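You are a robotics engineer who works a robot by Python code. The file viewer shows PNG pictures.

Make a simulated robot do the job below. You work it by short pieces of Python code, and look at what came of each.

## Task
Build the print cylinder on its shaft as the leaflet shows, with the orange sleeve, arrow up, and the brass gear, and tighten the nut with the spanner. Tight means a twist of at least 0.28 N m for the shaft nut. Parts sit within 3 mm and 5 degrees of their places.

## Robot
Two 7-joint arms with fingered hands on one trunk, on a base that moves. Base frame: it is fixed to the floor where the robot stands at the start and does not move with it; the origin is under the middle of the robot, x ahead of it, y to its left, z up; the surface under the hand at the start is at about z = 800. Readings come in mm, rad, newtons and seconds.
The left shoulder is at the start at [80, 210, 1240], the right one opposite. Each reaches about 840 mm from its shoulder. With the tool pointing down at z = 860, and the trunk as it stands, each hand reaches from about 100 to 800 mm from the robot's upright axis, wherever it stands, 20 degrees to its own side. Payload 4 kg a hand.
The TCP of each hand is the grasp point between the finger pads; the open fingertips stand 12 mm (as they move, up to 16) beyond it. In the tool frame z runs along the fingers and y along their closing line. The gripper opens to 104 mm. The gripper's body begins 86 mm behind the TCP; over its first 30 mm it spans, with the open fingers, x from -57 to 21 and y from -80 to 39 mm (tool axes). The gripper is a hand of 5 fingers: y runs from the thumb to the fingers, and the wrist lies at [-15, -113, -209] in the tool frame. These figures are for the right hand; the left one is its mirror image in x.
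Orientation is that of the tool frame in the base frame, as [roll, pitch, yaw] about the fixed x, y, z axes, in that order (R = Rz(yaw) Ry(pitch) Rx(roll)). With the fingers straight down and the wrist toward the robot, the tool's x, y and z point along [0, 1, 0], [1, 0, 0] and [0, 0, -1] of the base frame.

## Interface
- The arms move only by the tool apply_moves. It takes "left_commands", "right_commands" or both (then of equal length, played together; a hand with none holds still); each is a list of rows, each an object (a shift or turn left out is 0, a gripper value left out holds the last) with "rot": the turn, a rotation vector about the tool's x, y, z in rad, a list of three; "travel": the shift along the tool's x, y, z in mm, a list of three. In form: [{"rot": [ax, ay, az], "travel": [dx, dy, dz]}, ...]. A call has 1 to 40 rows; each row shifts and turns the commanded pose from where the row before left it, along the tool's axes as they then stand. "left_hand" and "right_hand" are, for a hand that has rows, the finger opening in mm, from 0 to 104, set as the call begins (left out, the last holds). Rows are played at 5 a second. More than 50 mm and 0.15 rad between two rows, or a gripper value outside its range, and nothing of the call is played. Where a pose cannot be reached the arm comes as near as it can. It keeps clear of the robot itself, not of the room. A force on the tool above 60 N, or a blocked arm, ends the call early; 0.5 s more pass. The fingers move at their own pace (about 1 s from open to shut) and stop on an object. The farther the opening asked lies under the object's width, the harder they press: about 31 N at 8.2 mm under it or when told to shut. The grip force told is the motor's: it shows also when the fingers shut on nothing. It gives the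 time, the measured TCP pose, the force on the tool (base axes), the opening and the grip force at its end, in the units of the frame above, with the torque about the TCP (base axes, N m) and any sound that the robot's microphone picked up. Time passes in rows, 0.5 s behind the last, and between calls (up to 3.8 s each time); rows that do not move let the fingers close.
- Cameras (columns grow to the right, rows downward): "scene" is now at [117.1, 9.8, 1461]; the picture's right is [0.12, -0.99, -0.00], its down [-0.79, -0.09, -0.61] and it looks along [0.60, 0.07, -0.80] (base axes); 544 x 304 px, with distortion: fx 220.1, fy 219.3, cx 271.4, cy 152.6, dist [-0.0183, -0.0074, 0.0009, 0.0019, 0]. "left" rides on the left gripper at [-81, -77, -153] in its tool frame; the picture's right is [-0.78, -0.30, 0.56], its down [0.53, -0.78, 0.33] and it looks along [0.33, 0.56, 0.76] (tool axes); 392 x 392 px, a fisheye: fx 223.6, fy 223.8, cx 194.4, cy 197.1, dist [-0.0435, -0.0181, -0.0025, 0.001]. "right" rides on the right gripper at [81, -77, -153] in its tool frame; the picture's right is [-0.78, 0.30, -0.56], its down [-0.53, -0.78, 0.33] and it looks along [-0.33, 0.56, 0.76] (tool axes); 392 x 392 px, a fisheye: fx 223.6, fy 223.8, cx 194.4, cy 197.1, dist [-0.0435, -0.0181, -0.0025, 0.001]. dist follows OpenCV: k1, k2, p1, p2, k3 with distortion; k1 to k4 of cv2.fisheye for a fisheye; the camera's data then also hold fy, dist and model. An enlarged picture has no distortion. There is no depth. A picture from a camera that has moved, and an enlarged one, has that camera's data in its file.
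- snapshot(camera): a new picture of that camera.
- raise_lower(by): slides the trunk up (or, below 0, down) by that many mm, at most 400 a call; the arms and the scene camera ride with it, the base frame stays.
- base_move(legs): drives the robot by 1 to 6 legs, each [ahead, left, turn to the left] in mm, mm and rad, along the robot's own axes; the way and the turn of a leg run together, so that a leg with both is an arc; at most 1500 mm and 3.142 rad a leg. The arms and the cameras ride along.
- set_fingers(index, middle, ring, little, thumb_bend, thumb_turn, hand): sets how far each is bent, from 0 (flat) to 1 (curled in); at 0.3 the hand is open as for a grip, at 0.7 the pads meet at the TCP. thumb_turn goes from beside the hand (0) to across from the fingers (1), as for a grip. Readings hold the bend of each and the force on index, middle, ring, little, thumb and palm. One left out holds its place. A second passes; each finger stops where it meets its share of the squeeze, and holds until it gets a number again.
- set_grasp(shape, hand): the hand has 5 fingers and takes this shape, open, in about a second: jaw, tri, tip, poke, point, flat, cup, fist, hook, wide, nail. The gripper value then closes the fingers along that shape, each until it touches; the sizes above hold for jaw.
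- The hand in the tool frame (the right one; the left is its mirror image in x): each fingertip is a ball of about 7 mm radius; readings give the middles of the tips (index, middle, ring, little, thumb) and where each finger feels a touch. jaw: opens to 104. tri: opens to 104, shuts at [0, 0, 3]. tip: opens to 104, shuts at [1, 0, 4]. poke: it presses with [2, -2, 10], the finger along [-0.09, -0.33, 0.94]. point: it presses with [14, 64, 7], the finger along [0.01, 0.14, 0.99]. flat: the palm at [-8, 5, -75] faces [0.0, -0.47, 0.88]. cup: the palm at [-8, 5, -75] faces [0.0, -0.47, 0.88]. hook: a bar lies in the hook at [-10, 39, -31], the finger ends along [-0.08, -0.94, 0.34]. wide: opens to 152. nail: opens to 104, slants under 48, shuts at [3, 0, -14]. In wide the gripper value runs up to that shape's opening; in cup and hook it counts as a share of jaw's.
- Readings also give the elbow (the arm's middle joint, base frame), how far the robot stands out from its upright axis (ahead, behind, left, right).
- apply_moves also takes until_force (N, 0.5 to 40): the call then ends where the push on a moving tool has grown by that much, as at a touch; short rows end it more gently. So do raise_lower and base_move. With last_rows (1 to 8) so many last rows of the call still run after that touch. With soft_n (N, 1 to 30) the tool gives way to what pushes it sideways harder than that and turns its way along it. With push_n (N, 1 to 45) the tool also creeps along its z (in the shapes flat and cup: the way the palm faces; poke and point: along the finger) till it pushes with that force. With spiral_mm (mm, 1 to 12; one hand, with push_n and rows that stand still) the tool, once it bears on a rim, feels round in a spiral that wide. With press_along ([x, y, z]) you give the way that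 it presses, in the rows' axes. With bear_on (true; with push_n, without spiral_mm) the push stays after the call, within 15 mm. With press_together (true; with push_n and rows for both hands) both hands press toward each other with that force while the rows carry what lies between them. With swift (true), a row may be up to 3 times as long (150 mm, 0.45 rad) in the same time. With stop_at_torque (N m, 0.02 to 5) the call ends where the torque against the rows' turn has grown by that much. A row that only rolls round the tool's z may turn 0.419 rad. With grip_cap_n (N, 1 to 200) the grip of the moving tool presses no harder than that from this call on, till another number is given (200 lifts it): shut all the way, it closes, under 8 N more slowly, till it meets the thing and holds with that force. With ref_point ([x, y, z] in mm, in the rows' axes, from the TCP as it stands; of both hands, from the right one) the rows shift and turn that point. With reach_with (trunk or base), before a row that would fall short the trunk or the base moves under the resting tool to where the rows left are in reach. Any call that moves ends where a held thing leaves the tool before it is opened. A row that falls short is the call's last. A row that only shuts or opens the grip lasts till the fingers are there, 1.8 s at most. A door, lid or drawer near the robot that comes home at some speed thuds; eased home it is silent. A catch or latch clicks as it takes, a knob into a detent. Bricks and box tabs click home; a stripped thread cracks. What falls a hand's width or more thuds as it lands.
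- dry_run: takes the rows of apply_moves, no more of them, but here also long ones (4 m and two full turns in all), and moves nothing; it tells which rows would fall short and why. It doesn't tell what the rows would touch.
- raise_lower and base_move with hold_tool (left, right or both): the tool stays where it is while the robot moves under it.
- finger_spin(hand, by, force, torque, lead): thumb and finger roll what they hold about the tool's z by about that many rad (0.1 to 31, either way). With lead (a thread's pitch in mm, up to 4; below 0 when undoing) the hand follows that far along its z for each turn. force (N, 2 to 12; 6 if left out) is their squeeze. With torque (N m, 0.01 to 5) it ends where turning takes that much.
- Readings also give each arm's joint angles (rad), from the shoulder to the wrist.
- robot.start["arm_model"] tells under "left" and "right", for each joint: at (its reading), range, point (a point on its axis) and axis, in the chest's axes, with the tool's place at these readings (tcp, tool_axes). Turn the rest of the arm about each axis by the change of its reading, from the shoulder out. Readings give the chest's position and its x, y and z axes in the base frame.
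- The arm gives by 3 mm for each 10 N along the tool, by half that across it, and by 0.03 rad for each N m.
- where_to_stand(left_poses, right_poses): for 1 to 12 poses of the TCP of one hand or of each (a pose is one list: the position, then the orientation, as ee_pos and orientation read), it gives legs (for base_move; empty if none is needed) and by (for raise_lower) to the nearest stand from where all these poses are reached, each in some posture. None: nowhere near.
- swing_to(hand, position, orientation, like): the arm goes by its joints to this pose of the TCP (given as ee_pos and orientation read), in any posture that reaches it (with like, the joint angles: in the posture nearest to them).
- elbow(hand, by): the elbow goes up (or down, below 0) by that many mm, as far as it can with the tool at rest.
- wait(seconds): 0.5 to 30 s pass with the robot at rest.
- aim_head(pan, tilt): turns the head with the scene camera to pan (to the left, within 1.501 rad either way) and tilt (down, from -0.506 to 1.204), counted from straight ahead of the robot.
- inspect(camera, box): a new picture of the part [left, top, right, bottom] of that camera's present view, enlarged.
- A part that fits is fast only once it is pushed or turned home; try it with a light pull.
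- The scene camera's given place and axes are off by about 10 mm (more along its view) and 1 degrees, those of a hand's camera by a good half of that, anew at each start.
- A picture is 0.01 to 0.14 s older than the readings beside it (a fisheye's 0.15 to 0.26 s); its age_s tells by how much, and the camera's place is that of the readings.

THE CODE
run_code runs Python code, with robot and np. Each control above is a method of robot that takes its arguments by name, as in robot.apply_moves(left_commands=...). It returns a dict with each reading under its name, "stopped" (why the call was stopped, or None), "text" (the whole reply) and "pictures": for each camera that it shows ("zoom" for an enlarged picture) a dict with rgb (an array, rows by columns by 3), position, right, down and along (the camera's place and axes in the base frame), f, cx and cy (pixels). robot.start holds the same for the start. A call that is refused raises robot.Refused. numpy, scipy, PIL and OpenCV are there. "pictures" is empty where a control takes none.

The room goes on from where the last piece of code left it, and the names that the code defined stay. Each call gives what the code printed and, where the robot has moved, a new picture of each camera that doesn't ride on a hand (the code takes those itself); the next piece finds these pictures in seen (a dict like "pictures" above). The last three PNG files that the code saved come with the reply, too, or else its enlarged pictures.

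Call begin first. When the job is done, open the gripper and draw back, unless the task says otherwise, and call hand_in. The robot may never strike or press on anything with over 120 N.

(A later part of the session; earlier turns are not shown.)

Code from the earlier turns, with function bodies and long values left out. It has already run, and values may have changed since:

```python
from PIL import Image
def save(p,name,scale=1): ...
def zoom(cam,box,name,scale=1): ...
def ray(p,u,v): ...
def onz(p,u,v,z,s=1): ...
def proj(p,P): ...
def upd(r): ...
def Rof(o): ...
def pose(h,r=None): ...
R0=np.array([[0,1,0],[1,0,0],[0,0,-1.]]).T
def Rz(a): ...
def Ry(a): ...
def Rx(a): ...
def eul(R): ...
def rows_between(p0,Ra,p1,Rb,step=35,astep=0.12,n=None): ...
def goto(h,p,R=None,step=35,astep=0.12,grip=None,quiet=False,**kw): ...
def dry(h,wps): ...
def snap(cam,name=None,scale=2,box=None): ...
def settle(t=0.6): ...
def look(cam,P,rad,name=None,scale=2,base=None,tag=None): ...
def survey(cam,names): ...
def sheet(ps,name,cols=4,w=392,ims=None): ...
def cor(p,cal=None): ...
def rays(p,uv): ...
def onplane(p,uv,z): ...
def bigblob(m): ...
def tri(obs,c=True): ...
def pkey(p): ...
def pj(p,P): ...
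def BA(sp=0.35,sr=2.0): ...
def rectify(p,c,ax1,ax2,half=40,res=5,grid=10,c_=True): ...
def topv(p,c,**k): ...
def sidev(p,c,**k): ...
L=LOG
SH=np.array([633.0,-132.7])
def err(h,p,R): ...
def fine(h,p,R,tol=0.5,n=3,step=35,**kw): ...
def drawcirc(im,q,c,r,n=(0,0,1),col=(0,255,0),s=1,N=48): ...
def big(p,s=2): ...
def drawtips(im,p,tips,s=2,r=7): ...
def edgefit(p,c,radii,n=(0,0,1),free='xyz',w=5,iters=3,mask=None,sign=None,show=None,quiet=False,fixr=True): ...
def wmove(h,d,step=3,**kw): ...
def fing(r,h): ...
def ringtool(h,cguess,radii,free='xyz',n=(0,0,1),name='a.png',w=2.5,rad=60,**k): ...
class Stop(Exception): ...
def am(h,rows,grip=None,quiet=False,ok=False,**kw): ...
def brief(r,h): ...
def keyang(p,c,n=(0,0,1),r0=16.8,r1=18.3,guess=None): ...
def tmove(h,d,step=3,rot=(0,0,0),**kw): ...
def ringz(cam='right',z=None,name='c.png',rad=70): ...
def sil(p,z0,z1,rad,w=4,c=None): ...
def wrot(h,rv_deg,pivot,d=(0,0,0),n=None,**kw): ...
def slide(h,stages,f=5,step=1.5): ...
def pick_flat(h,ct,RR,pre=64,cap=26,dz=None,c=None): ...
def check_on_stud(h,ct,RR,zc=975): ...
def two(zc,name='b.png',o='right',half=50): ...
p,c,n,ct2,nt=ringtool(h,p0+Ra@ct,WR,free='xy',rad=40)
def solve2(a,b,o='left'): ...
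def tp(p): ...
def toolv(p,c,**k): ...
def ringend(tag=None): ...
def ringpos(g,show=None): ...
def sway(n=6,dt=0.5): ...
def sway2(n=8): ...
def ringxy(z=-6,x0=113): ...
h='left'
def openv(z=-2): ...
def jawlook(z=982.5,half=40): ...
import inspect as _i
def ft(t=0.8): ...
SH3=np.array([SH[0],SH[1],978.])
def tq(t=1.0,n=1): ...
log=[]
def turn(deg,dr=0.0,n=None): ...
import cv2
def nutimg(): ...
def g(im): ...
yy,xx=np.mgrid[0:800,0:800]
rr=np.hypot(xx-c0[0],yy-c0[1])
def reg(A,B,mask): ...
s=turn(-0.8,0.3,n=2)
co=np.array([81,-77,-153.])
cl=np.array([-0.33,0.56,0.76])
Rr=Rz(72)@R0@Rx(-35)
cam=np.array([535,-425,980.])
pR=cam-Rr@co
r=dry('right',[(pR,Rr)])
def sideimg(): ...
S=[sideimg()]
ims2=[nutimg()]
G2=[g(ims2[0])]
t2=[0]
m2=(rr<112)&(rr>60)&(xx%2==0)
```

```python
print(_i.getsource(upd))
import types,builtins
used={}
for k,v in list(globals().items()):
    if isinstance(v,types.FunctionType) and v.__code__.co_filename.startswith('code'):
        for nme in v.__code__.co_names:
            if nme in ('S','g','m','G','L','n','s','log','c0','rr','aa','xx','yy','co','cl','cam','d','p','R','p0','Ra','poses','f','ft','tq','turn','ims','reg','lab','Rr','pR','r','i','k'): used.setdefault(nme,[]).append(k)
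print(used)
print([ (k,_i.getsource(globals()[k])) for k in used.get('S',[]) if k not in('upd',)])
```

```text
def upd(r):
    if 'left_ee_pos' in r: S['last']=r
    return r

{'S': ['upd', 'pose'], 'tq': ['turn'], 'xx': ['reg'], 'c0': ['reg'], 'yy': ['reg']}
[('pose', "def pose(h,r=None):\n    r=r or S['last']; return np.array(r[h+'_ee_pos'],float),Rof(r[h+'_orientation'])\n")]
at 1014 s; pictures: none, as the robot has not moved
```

```python
S={}
s=tq(0.6)
SV=[sideimg()]; ims2=[nutimg()]; G2=[g(ims2[0])]; t2=[s['tau']]
m2=(rr<112)&(rr>60)&(xx%2==0)
def lab(a,t):
    a=a.copy(); cv2.putText(a,t,(5,25),0,0.9,(0,255,0),2); return a
def steps(N,deg,lim=0.62):
    global s
    k0=len(SV)
    for i in range(N):
        s=turn(deg,float(np.clip(0.2*(s['Fr']-0.7),-0.3,0.3)),n=2); log.append(s['tau']); t2.append(s['tau']); ims2.append(nutimg()); SV.append(sideimg())
        G2.append(g(ims2[-1])); print('    nut step',reg(G2[-2],G2[-1],m2).round(2))
        if s['tau']>lim: break
    L=[lab(a,'%.2f'%t) for a,t in zip(SV,t2)][k0:]
    if len(L)%2: L.append(L[-1])
    n=len(L)//2
    Image.fromarray(np.hstack([np.vstack(L[:n]),np.vstack(L[n:])])).save('b.png')
steps(12,0.6)
```

```text
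p [639.9 -42.4 976.8] yaw -6.7 ang 85.6 r 90.6 Frad -1.86 Ftan 1.25 Fz -1.22 Tz -0.030  tau 0.083 [7.4, 7.7, 0.1, 0.0, 16.6, 0.0]
p [640.6 -42.6 976.5] yaw -7.3 ang 85.2 r 90.4 Frad -0.24 Ftan 2.34 Fz -1.52 Tz -0.020  tau 0.191 [6.8, 7.3, 0.0, 0.1, 16.7, 0.0]
    nut step [ 0.04 -1.32 -0.39]
p [640.4 -44.5 976.1] yaw -7.8 ang 85.2 r 88.5 Frad -0.41 Ftan 2.41 Fz -1.73 Tz -0.010  tau 0.204 [7.2, 7.2, 0.1, 0.0, 16.7, 0.0]
    nut step [ 0.13  0.74 -0.22]
p [641.8 -43.2 976.4] yaw -8.2 ang 84.4 r 89.9 Frad 0.12 Ftan 3.32 Fz -1.77 Tz 0.030  tau 0.328 [7.1, 6.6, 0.1, 0.1, 16.5, 0.0]
    nut step [ 0.03 -0.22  0.39]
p [642.6 -43.2 977.5] yaw -8.7 ang 83.9 r 90.0 Frad 0.74 Ftan 4.52 Fz -1.72 Tz 0.030  tau 0.437 [6.5, 6.2, 0.1, 0.0, 17.1, 0.1]
    nut step [ 0.31  0.07 -0.57]
p [642.8 -43.7 976.8] yaw -9.6 ang 83.7 r 89.5 Frad -0.46 Ftan 5.23 Fz -1.49 Tz 0.020  tau 0.488 [6.4, 5.9, 0.0, 0.1, 17.3, 0.0]
    nut step [ 0.24  0.14 -0.51]
p [643.5 -43.2 976.5] yaw -9.9 ang 83.3 r 90.1 Frad 0.94 Ftan 5.21 Fz -1.41 Tz 0.020  tau 0.490 [6.6, 5.5, 0.1, 0.1, 17.3, 0.0]
    nut step [ 0.41 -0.57 -0.06]
p [645.6 -43.9 976.6] yaw -10.9 ang 81.9 r 89.7 Frad 0.86 Ftan 3.57 Fz -1.49 Tz -0.010  tau 0.310 [7.1, 6.7, 0.0, 0.1, 16.2, 0.0]
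    nut step [1.55 0.55 0.82]
p [647.  -43.3 975.7] yaw -11.3 ang 81.1 r 90.5 Frad 0.76 Ftan 3.51 Fz -1.60 Tz -0.040  tau 0.278 [6.7, 6.5, 0.1, 0.0, 16.7, 0.0]
    nut step [0.52 0.42 0.84]
p [648.  -45.4 976. ] yaw -12.0 ang 80.3 r 88.6 Frad 0.86 Ftan 4.36 Fz -1.94 Tz 0.020  tau 0.406 [6.6, 6.0, 0.0, 0.0, 17.2, 0.1]
    nut step [ 0.21 -0.69  1.  ]
p [648.1 -45.4 976.2] yaw -12.3 ang 80.2 r 88.6 Frad 0.97 Ftan 4.63 Fz -2.03 Tz 0.040  tau 0.451 [6.7, 5.8, 0.1, 0.1, 17.2, 0.0]
    nut step [ 0.11  0.73 -0.89]
p [649.6 -44.9 976.3] yaw -13.3 ang 79.3 r 89.4 Frad 0.84 Ftan 6.07 Fz -1.72 Tz 0.000  tau 0.542 [6.2, 5.6, 0.0, 0.0, 17.8, 0.1]
    nut step [ 0.92 -1.13 -0.78]
p [649.9 -45.2 976.8] yaw -13.9 ang 79.1 r 89.1 Frad 1.31 Ftan 6.34 Fz -1.61 Tz -0.050  tau 0.515 [5.5, 5.6, 0.0, 0.0, 17.5, 0.0]
    nut step [ 0.31  1.07 -0.49]
at 1031 s; pictures: scene, b.png
```

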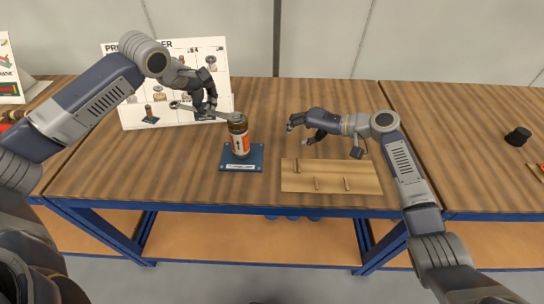

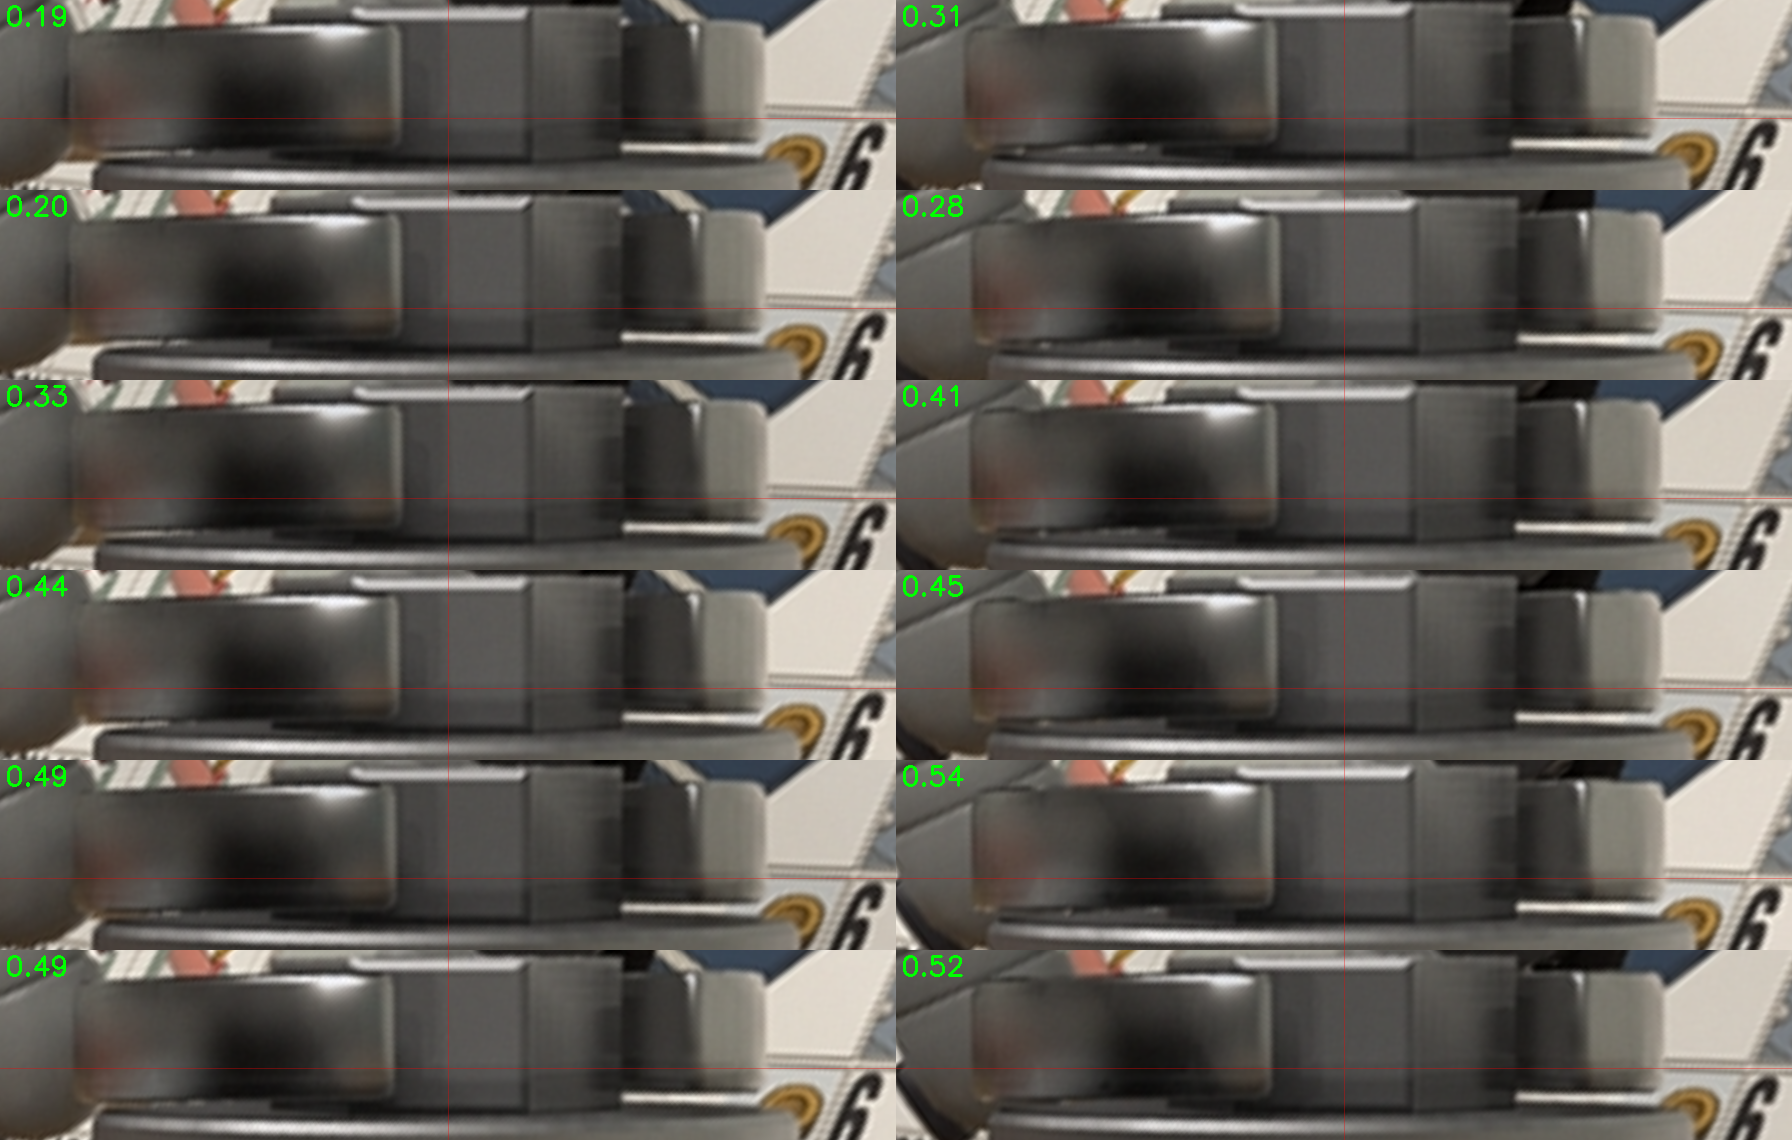

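```python
steps(12,0.7,lim=0.72)
```

```text
p [650.8 -45.5 977. ] yaw -14.4 ang 78.5 r 89.0 Frad 0.73 Ftan 6.11 Fz -1.73 Tz -0.040  tau 0.504 [6.0, 5.9, 0.0, 0.0, 17.9, 0.0]
    nut step [ 0.66 -0.4   0.31]
p [652.2 -45.3 975.2] yaw -15.1 ang 77.6 r 89.5 Frad 0.23 Ftan 5.78 Fz -1.35 Tz 0.000  tau 0.518 [6.1, 6.0, 0.1, 0.0, 18.0, 0.0]
    nut step [0.83 0.04 0.05]
p [653.3 -46.  977.4] yaw -15.6 ang 76.8 r 89.0 Frad 0.42 Ftan 6.17 Fz -1.54 Tz 0.010  tau 0.559 [6.0, 5.9, 0.0, 0.0, 18.1, 0.0]
    nut step [ 0.36  0.25 -0.43]
p [653.1 -46.2 975.8] yaw -16.3 ang 76.9 r 88.8 Frad 0.73 Ftan 6.09 Fz -1.44 Tz 0.020  tau 0.561 [6.2, 5.8, 0.0, 0.0, 18.2, 0.1]
    nut step [ 0.42 -0.15  1.39]
p [655.8 -45.9 976. ] yaw -17.2 ang 75.3 r 89.7 Frad 0.56 Ftan 5.87 Fz -1.53 Tz -0.020  tau 0.507 [5.8, 5.6, 0.0, 0.0, 17.0, 0.1]
    nut step [ 0.64  0.79 -1.15]
p [657.  -47.  976.1] yaw -17.9 ang 74.4 r 89.0 Frad -0.58 Ftan 2.88 Fz -1.78 Tz 0.000  tau 0.256 [6.5, 6.8, 0.1, 0.0, 16.4, 0.0]
    nut step [ 1.57 -0.53  0.49]
p [657.5 -47.1 976.4] yaw -18.3 ang 74.0 r 89.0 Frad -0.46 Ftan 3.96 Fz -1.88 Tz 0.020  tau 0.372 [5.9, 6.0, 0.1, 0.0, 16.5, 0.0]
    nut step [-0.04 -0.29  1.03]
p [657.9 -47.7 975.9] yaw -19.1 ang 73.7 r 88.6 Frad 0.37 Ftan 4.77 Fz -1.14 Tz 0.020  tau 0.442 [6.0, 5.6, 0.0, 0.1, 16.7, 0.0]
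    nut step [ 0.11  0.01 -1.62]
p [659.9 -47.9 977.5] yaw -20.3 ang 72.4 r 89.0 Frad 0.53 Ftan 3.14 Fz -1.23 Tz 0.010  tau 0.289 [6.4, 6.4, 0.1, 0.0, 15.7, 0.1]
    nut step [1.36 0.74 0.9 ]
p [659.9 -47.4 976.9] yaw -20.7 ang 72.5 r 89.4 Frad 0.48 Ftan 4.23 Fz -1.87 Tz -0.030  tau 0.348 [5.9, 5.9, 0.0, 0.1, 16.4, 0.1]
    nut step [ 0.35 -0.52  0.09]
p [660.4 -48.4 976.6] yaw -21.4 ang 72.0 r 88.6 Frad 1.64 Ftan 3.74 Fz -1.35 Tz -0.010  tau 0.322 [6.0, 6.4, 0.0, 0.1, 16.2, 0.0]
    nut step [ 0.94 -0.23  0.08]
p [662.1 -48.3 977.8] yaw -21.9 ang 71.0 r 89.3 Frad 0.94 Ftan 4.35 Fz -1.80 Tz 0.050  tau 0.439 [6.6, 5.4, 0.0, 0.0, 16.4, 0.0]
    nut step [ 0.19  0.68 -0.56]
at 1049 s; pictures: scene, b.png
```

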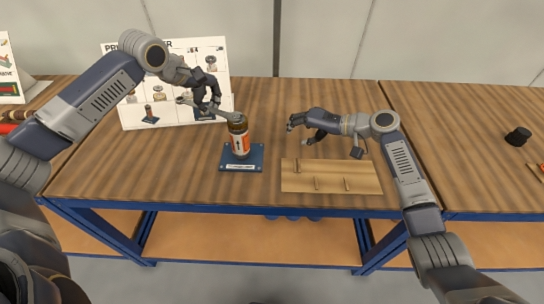

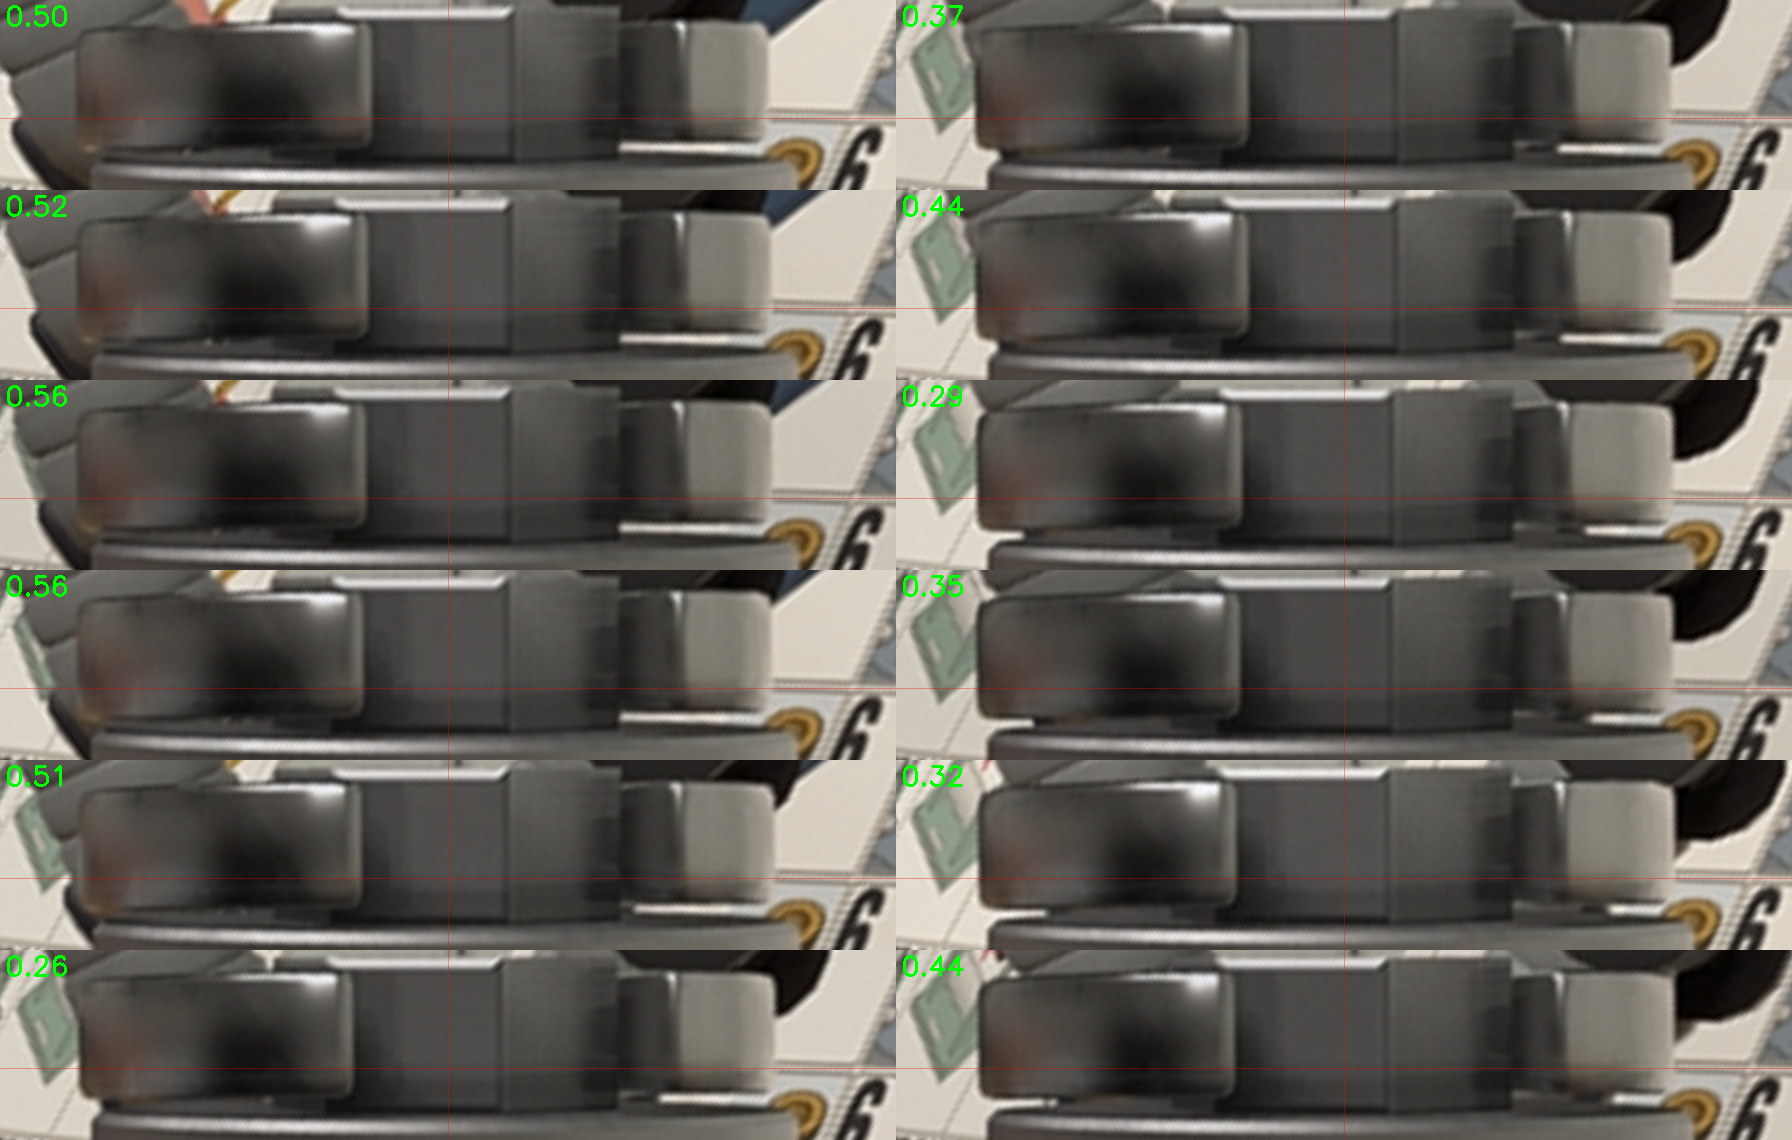

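```python
ps=robot.snapshot(camera='scene')['pictures']['scene']; pl=robot.snapshot(camera='left')['pictures']['left']; pr=robot.snapshot(camera='right')['pictures']['right']
Image.fromarray(ps['rgb']).resize((1632,912),Image.BICUBIC).save('c.png')
Image.fromarray(np.hstack([pl['rgb'],pr['rgb']])).resize((1568,784),Image.BICUBIC).save('d.png')
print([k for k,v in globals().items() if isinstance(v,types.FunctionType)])
r=S['last']; print(r['left_joint angles'] if 'left_joint angles' in r else [k for k in r if 'joint' in k])
```

```text
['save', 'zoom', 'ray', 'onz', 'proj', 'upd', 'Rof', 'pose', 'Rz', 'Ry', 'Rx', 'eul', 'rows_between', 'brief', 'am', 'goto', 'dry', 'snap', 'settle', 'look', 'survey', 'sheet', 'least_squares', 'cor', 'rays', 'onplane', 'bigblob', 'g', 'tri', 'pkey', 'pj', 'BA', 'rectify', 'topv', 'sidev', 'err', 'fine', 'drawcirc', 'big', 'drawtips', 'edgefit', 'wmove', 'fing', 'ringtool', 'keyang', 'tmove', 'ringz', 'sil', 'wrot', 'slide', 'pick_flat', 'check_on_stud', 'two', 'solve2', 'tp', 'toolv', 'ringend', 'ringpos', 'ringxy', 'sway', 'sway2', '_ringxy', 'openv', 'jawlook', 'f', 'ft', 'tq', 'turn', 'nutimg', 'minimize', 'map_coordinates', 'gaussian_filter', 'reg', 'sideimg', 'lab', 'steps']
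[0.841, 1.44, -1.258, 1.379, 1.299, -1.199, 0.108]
at 1049 s; pictures: c.png, d.png
```

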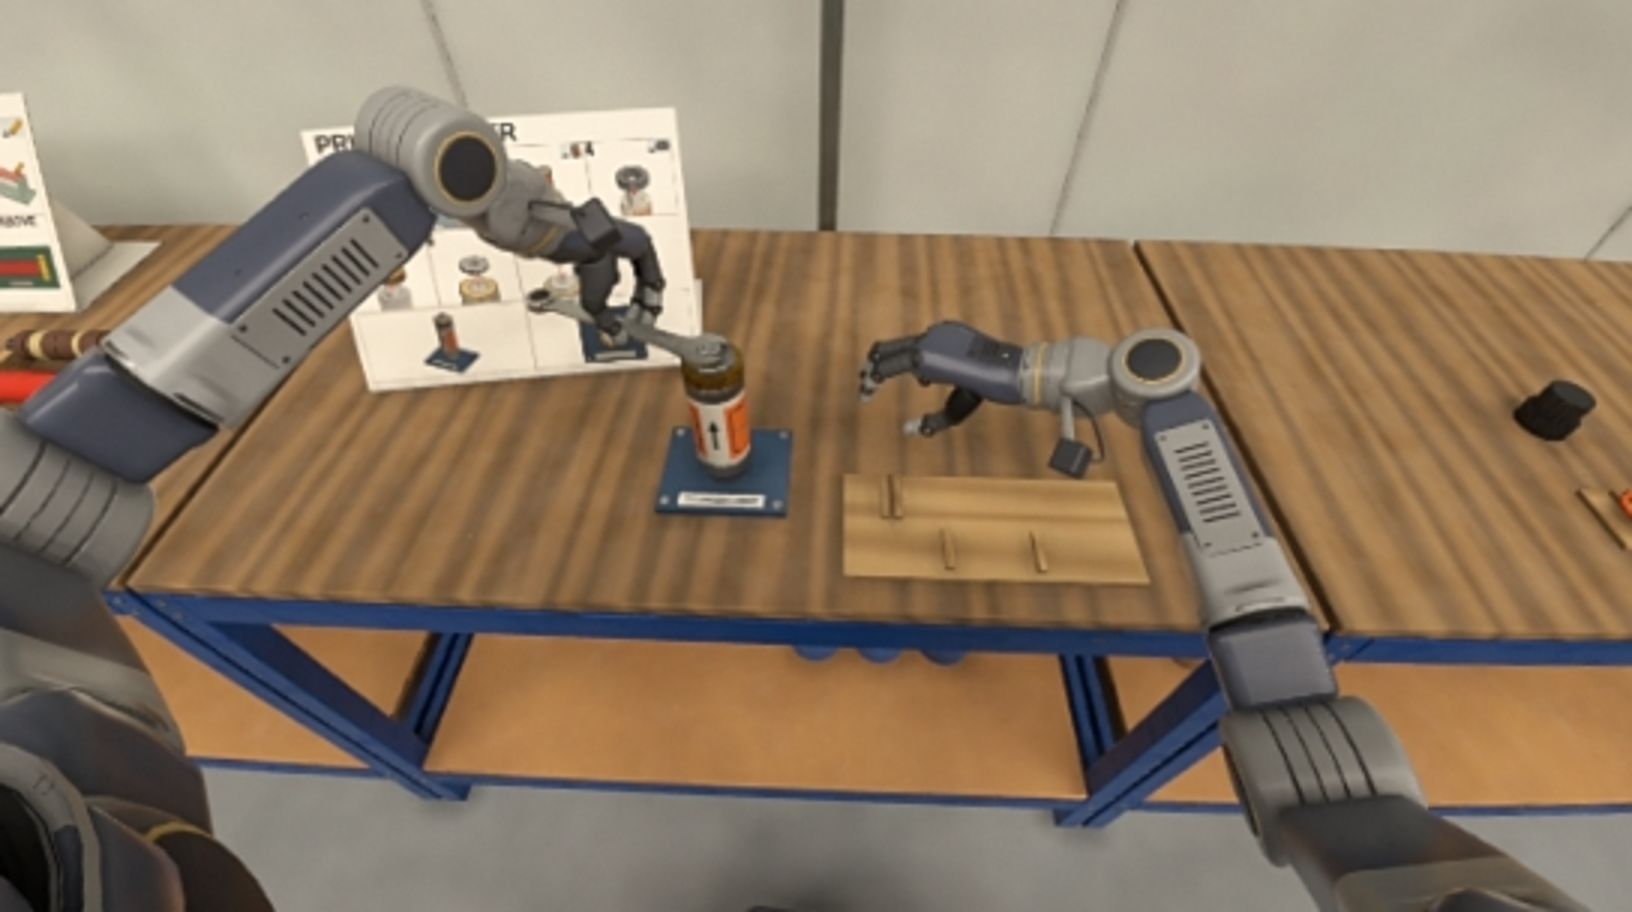

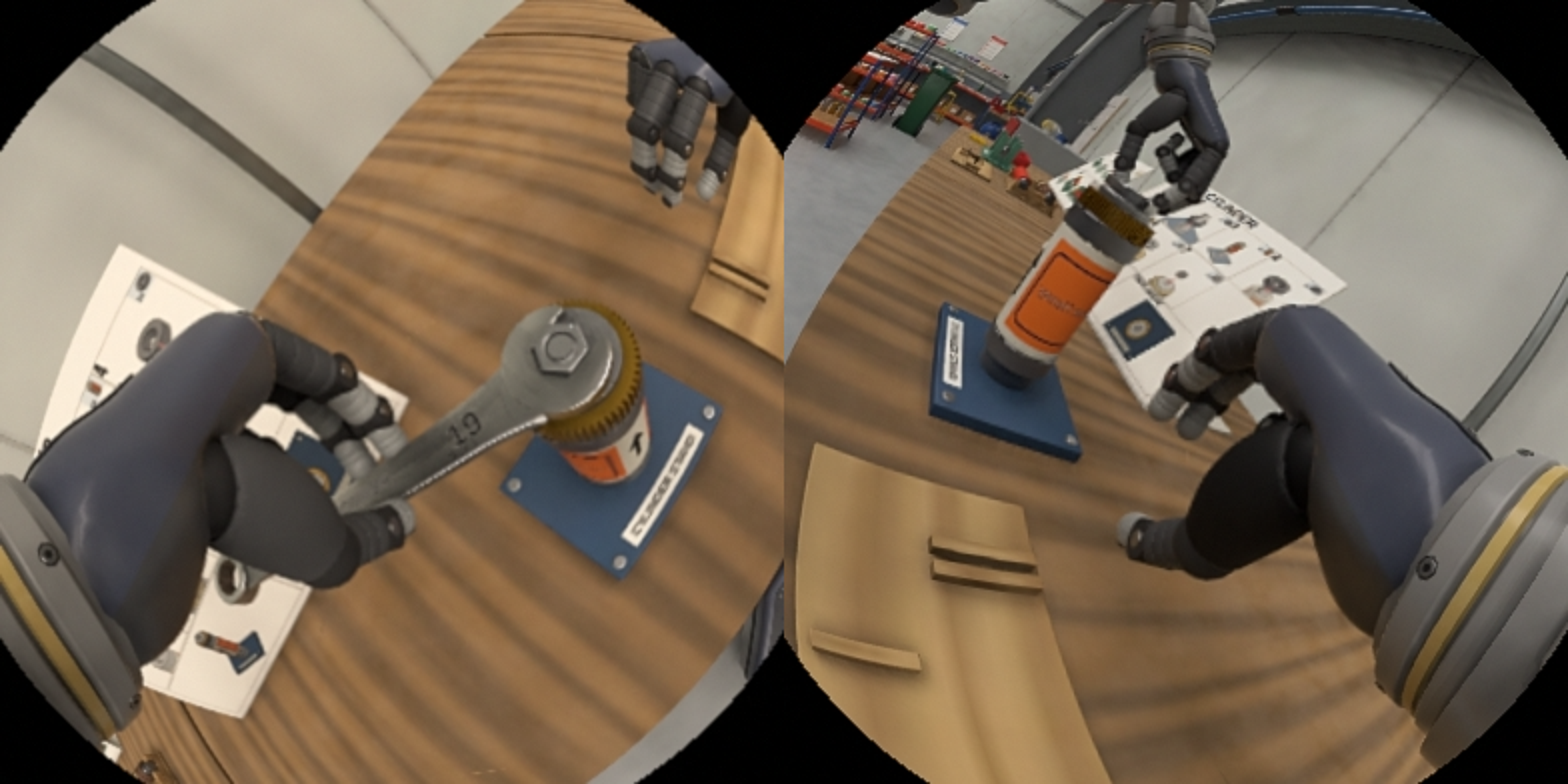

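```python
def tri2(obs):
    A=np.zeros((3,3));b=np.zeros(3)
    for pic,uv in obs:
        d=np.array(ray(pic,*uv)) if ray.__code__.co_argcount==3 else np.array(ray(pic,uv)); d=d.reshape(-1)[-3:]; d/=np.linalg.norm(d); M=np.eye(3)-np.outer(d,d); A+=M; b+=M@np.array(pic['position'])
    return np.linalg.solve(A,b)
print('top right',tri2([(ps,(675/3,108/3)),(pl,(120/2,245/2)),(pr,((1348-784)/2,284/2))]))
print('bottom left',tri2([(ps,(370/3,391/3)),(pl,(242/2,717/2))]))
p0,Ra=pose(h)
_=dry(h,[(SH3+Rz(-a)@(p0-SH3),Rz(-a)@Ra) for a in (5,10,15,20,25,30)])
```

```text
top right [ 954.54  -27.42 1066.79]
bottom left [698.67 320.02 829.86]
every row is in reach
left fingertips at the last pose, as now bent (base frame): [[703.0, -93.0, 974.0], [716.0, -81.0, 975.0], [717.0, -57.0, 1044.0], [727.0, -49.0, 1049.0], [691.0, -64.0, 975.0]]
at 1049 s; pictures: scene
```

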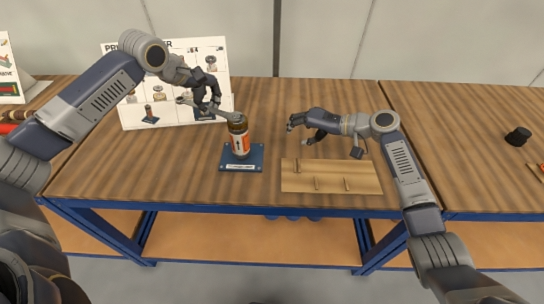

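```python
s=turn(-2.4,0.0,n=5)
wmove(h,[0,0,1.0],step=0.5,quiet=True); s=tq()
Image.fromarray(sideimg()).save('a.png')
steps(14,1.0,lim=0.72)
```

```text
p [660.2 -48.3 975.6] yaw -19.9 ang 72.1 r 88.7 Frad 1.43 Ftan 1.16 Fz -1.77 Tz 0.020  tau 0.122 [7.4, 7.6, 0.0, 0.0, 16.0, 0.0]
p [659.7 -47.9 976. ] yaw -19.9 ang 72.5 r 88.9 Frad 2.07 Ftan 0.37 Fz -1.71 Tz -0.010  tau 0.023 [7.6, 7.1, 0.0, 0.0, 15.0, 0.0]
p [660.3 -46.7 978.1] yaw -20.8 ang 72.4 r 90.2 Frad 1.64 Ftan 2.14 Fz -1.88 Tz -0.020  tau 0.173 [7.0, 6.4, 0.1, 0.1, 15.8, 0.0]
    nut step [-0.25 -0.64  0.22]
p [661.2 -46.6 978.1] yaw -21.8 ang 71.9 r 90.6 Frad 2.41 Ftan 4.02 Fz -1.77 Tz 0.020  tau 0.384 [6.9, 5.8, 0.0, 0.0, 16.8, 0.0]
    nut step [ 0.23  0.71 -0.03]
p [663.  -48.1 978.3] yaw -22.7 ang 70.5 r 89.8 Frad 1.26 Ftan 6.07 Fz -1.95 Tz -0.030  tau 0.515 [6.1, 5.1, 0.1, 0.0, 17.3, 0.0]
    nut step [ 0.31 -0.81 -0.61]
p [663.8 -48.1 978.4] yaw -23.7 ang 70.0 r 90.0 Frad 1.10 Ftan 5.75 Fz -2.07 Tz -0.010  tau 0.508 [6.4, 5.3, 0.0, 0.1, 17.7, 0.0]
    nut step [1.05 0.44 0.21]
p [665.5 -48.3 977.2] yaw -24.6 ang 68.9 r 90.4 Frad 0.23 Ftan 6.52 Fz -1.97 Tz 0.010  tau 0.600 [6.0, 5.4, 0.1, 0.0, 17.8, 0.0]
    nut step [ 0.82 -0.49  0.51]
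p [667.  -49.5 978.1] yaw -25.7 ang 67.8 r 89.9 Frad 0.47 Ftan 6.49 Fz -1.67 Tz -0.010  tau 0.573 [6.1, 5.3, 0.0, 0.0, 18.1, 0.0]
    nut step [ 0.75  0.3  -0.19]
p [669.1 -50.9 978.1] yaw -26.7 ang 66.2 r 89.4 Frad 1.55 Ftan 6.45 Fz -1.56 Tz 0.000  tau 0.577 [6.0, 5.4, 0.0, 0.1, 18.0, 0.1]
    nut step [ 1.09 -0.37 -0.28]
p [670.6 -51.7 977.9] yaw -27.7 ang 65.1 r 89.3 Frad 0.05 Ftan 7.01 Fz -2.19 Tz -0.020  tau 0.606 [5.8, 5.5, 0.1, 0.0, 17.9, 0.0]
    nut step [1.15 0.38 0.37]
p [672.3 -51.4 977.7] yaw -28.8 ang 64.2 r 90.3 Frad 0.19 Ftan 6.64 Fz -1.93 Tz 0.030  tau 0.630 [6.0, 5.3, 0.1, 0.0, 17.9, 0.0]
    nut step [ 0.52  0.13 -0.11]
p [673.2 -53.5 976.6] yaw -29.7 ang 63.1 r 88.8 Frad 0.13 Ftan 6.55 Fz -1.54 Tz 0.070  tau 0.652 [6.0, 5.4, 0.1, 0.0, 17.7, 0.0]
    nut step [1.25 0.61 0.1 ]
p [674.7 -53.4 977.5] yaw -30.8 ang 62.3 r 89.6 Frad 0.20 Ftan 6.93 Fz -1.80 Tz 0.020  tau 0.641 [5.6, 5.2, 0.0, 0.0, 18.0, 0.1]
    nut step [ 1.01 -0.31 -0.09]
p [676.3 -53.9 978.3] yaw -31.7 ang 61.2 r 89.9 Frad -0.19 Ftan 6.98 Fz -1.99 Tz 0.020  tau 0.647 [5.8, 5.2, 0.1, 0.0, 18.0, 0.1]
    nut step [0.74 0.37 0.22]
p [676.7 -54.3 977.8] yaw -32.6 ang 60.9 r 89.8 Frad 0.04 Ftan 6.88 Fz -1.84 Tz 0.070  tau 0.688 [5.4, 5.3, 0.1, 0.0, 17.5, 0.0]
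    nut step [ 0.68 -0.41 -0.17]
p [677.3 -54.9 978.2] yaw -33.4 ang 60.3 r 89.5 Frad 0.38 Ftan 6.83 Fz -1.62 Tz 0.030  tau 0.642 [5.5, 5.1, 0.0, 0.0, 17.8, 0.1]
    nut step [ 0.55 -0.38  0.11]
at 1073 s; pictures: scene, a.png, b.png
```

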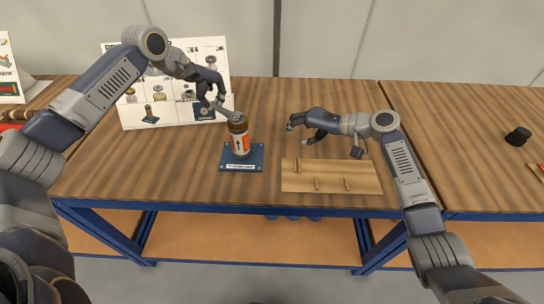

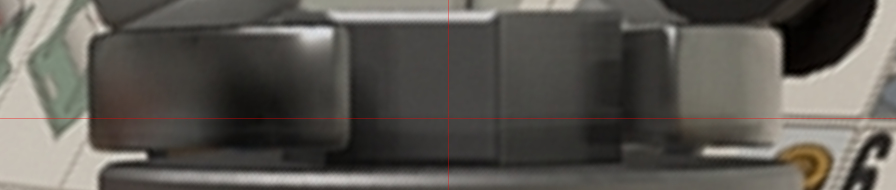

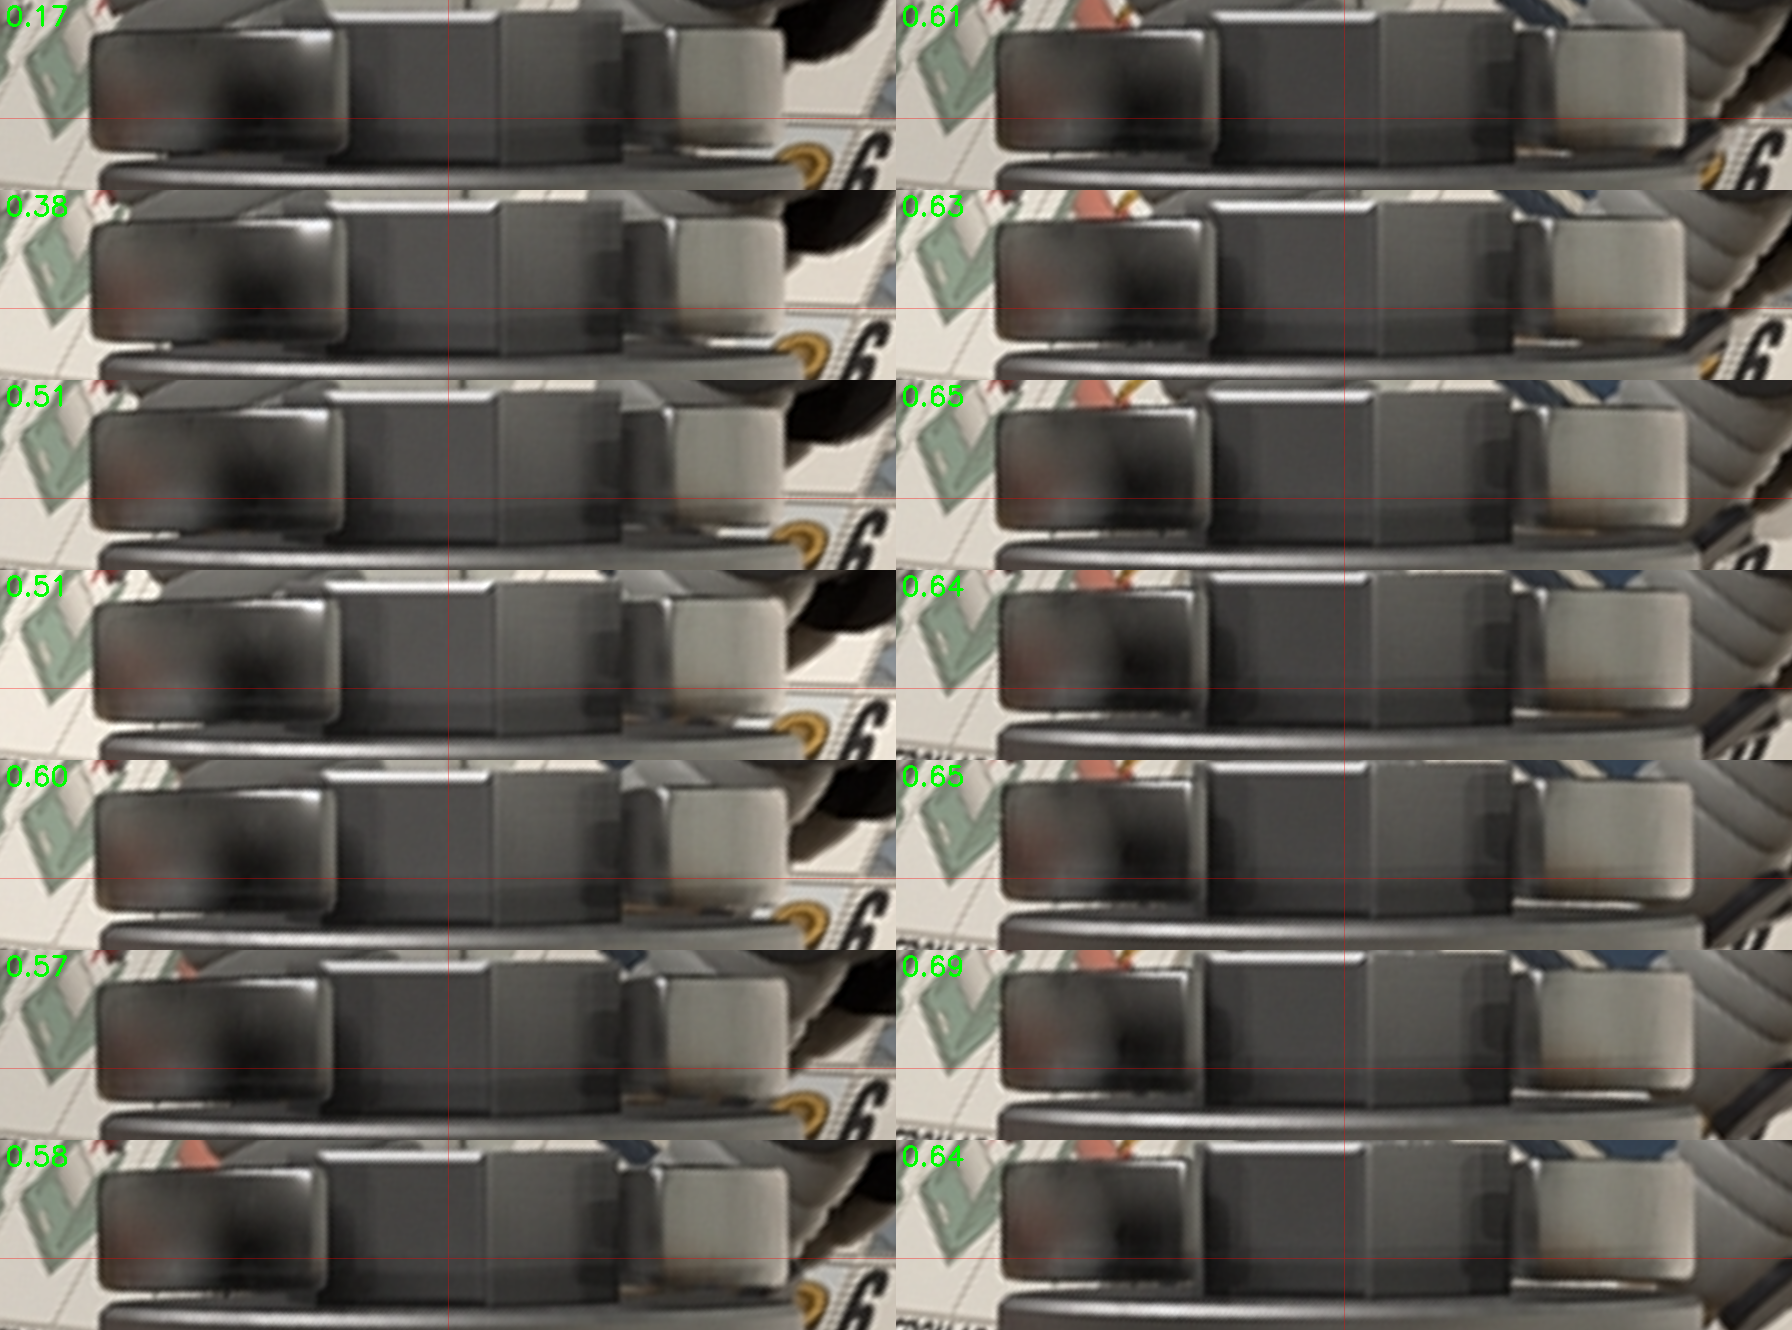

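```python
s=turn(-2.5,0.0,n=5)
for i in range(5):
    if s['tau']<0.04: break
    s=turn(-float(np.clip(s['tau']/0.2,0.4,1.2)),0.0,n=2)
p=look(h,[*SH,980],45); Image.fromarray(topv(p,[*SH,982.5],half=45,res=10,grid=5)).save('a.png')
Image.fromarray(sideimg()).save('b.png')
```

```text
p [675.9 -54.6 977.5] yaw -31.6 ang 61.2 r 89.1 Frad 0.84 Ftan 3.97 Fz -1.84 Tz -0.020  tau 0.333 [6.8, 6.3, 0.1, 0.0, 16.7, 0.1]
p [675.1 -53.7 977.6] yaw -30.4 ang 61.9 r 89.5 Frad 1.96 Ftan 1.86 Fz -1.87 Tz 0.010  tau 0.177 [7.1, 7.4, 0.1, 0.0, 16.5, 0.0]
p [675.  -53.1 978.6] yaw -29.1 ang 62.2 r 90.0 Frad 2.24 Ftan 0.67 Fz -1.70 Tz 0.000  tau 0.060 [7.4, 8.1, 0.0, 0.0, 16.1, 0.1]
p [675.3 -52.8 978.9] yaw -28.9 ang 62.1 r 90.4 Frad 1.74 Ftan 0.74 Fz -1.80 Tz -0.070  tau -0.003 [6.8, 8.7, 0.0, 0.0, 16.7, 0.0]
at 1080 s; pictures: scene, a.png, b.png
```

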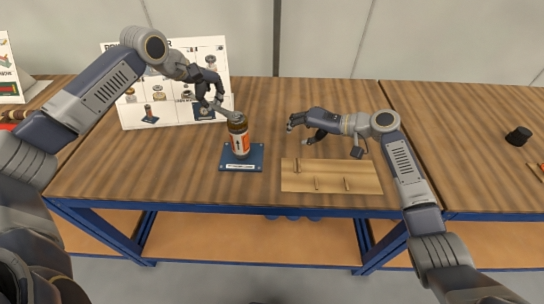

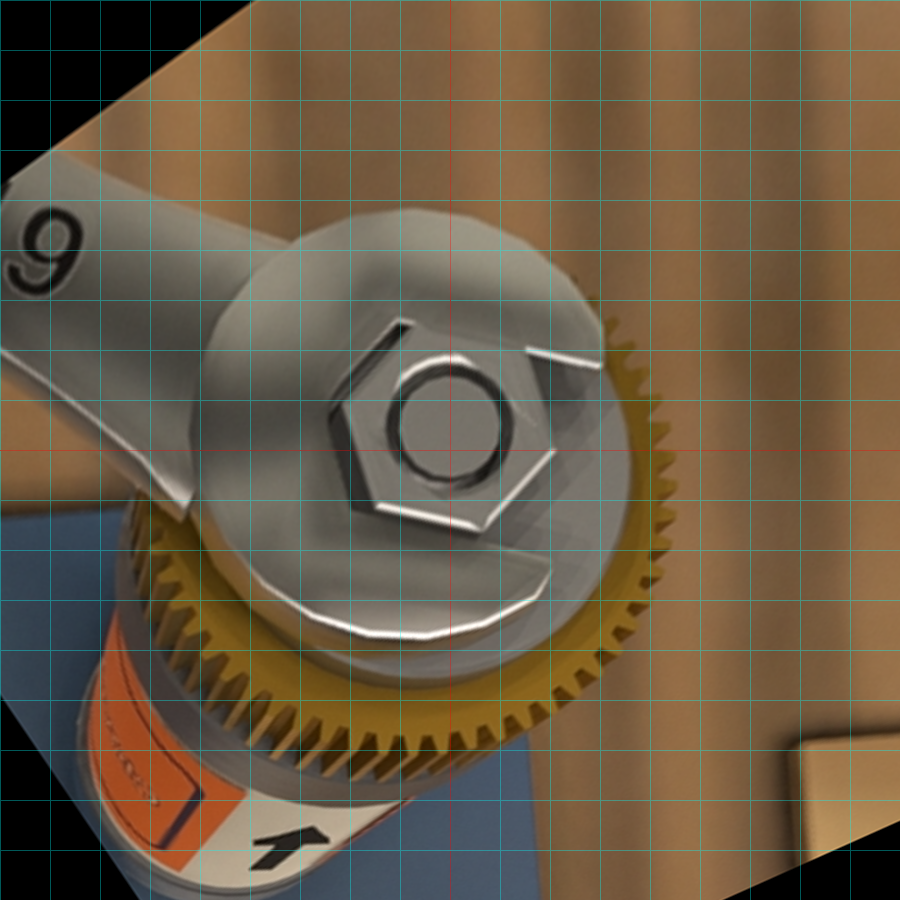

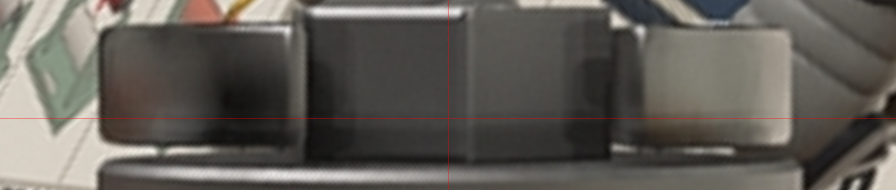

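```python
ub=np.array([np.cos(np.radians(77.5)),np.sin(np.radians(77.5)),0])
r=wmove(h,ub*8,step=0.8,until_force=5); s=tq()
p=look(h,[*SH,980],45); Image.fromarray(topv(p,[*SH,982.5],half=45,res=10,grid=5)).save('a.png')
Image.fromarray(sideimg()).save('b.png')
```

```text
left t 1082.3 pos [674.9 -46.9 979.5] ori [179.7  -0.1  61.1] F [-2.3, -0.5, -2.6] T [-0.03, -0.01, -0.11] gap 16.7 grip 18.1
p [674.8 -46.8 979.5] yaw -28.9 ang 64.1 r 95.5 Frad -1.86 Ftan 1.34 Fz -1.71 Tz -0.070  tau 0.058 [6.6, 8.3, 0.0, 0.0, 16.0, 0.1]
at 1083 s; pictures: scene, a.png, b.png
```

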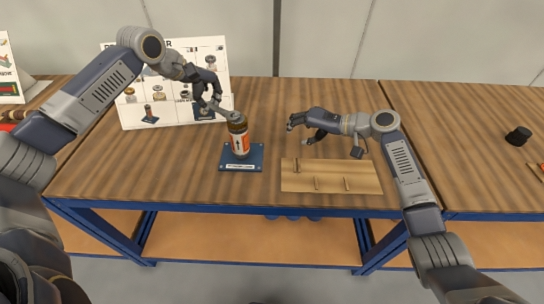

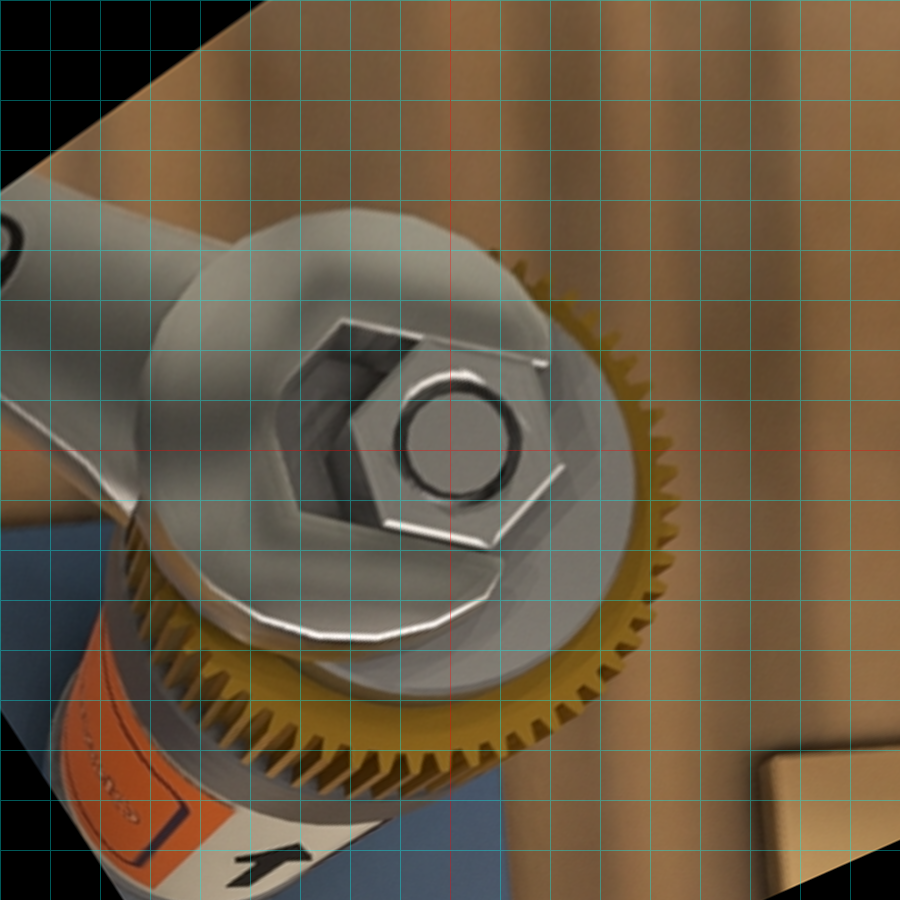

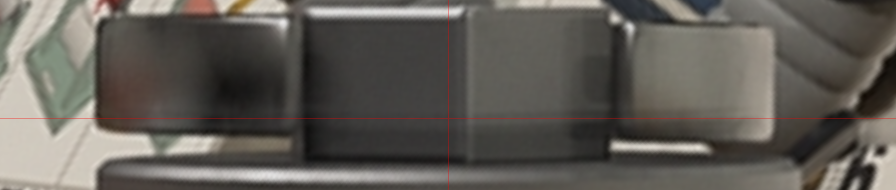

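```python
r=wmove(h,ub*12+[-0.8,0,0],step=0.8,until_force=5); s=tq()
if not r['stopped']:
    r=wmove(h,ub*20+[0,0,2],step=1.5,until_force=5); s=tq()
p=look(h,[*SH,980],60); Image.fromarray(topv(p,[*SH,982.5],half=60,res=7,grid=5)).save('a.png')
pr=look('right',[*SH,978],50); Image.fromarray(sidev(pr,[*SH,978],half=45,res=10,grid=1000)).save('b.png')
```

```text
left t 1086.6 pos [677.4 -34.  978.5] ori [179.7   0.   61.1] F [-0.5, 0.4, -1.2] T [0.0, -0.03, -0.03] gap 17.1 grip 18.1
p [677.4 -33.2 978.7] yaw -28.9 ang 66.0 r 109.0 Frad -0.00 Ftan 0.27 Fz -1.62 Tz -0.030  tau -0.000 [7.6, 8.0, 0.0, 0.0, 15.7, 0.0]
left t 1090.8 pos [679.4 -13.4 980. ] ori [179.8   0.1  61.3] F [0.4, 0.0, -2.9] T [0.01, 0.0, -0.02] gap 17.2 grip 18.1
p [679.4 -13.4 980.1] yaw -28.8 ang 68.7 r 128.0 Frad 0.13 Ftan 0.25 Fz -1.68 Tz 0.010  tau 0.042 [7.5, 7.9, 0.0, 0.0, 15.3, 0.1]
at 1092 s; pictures: scene, a.png, b.png
```

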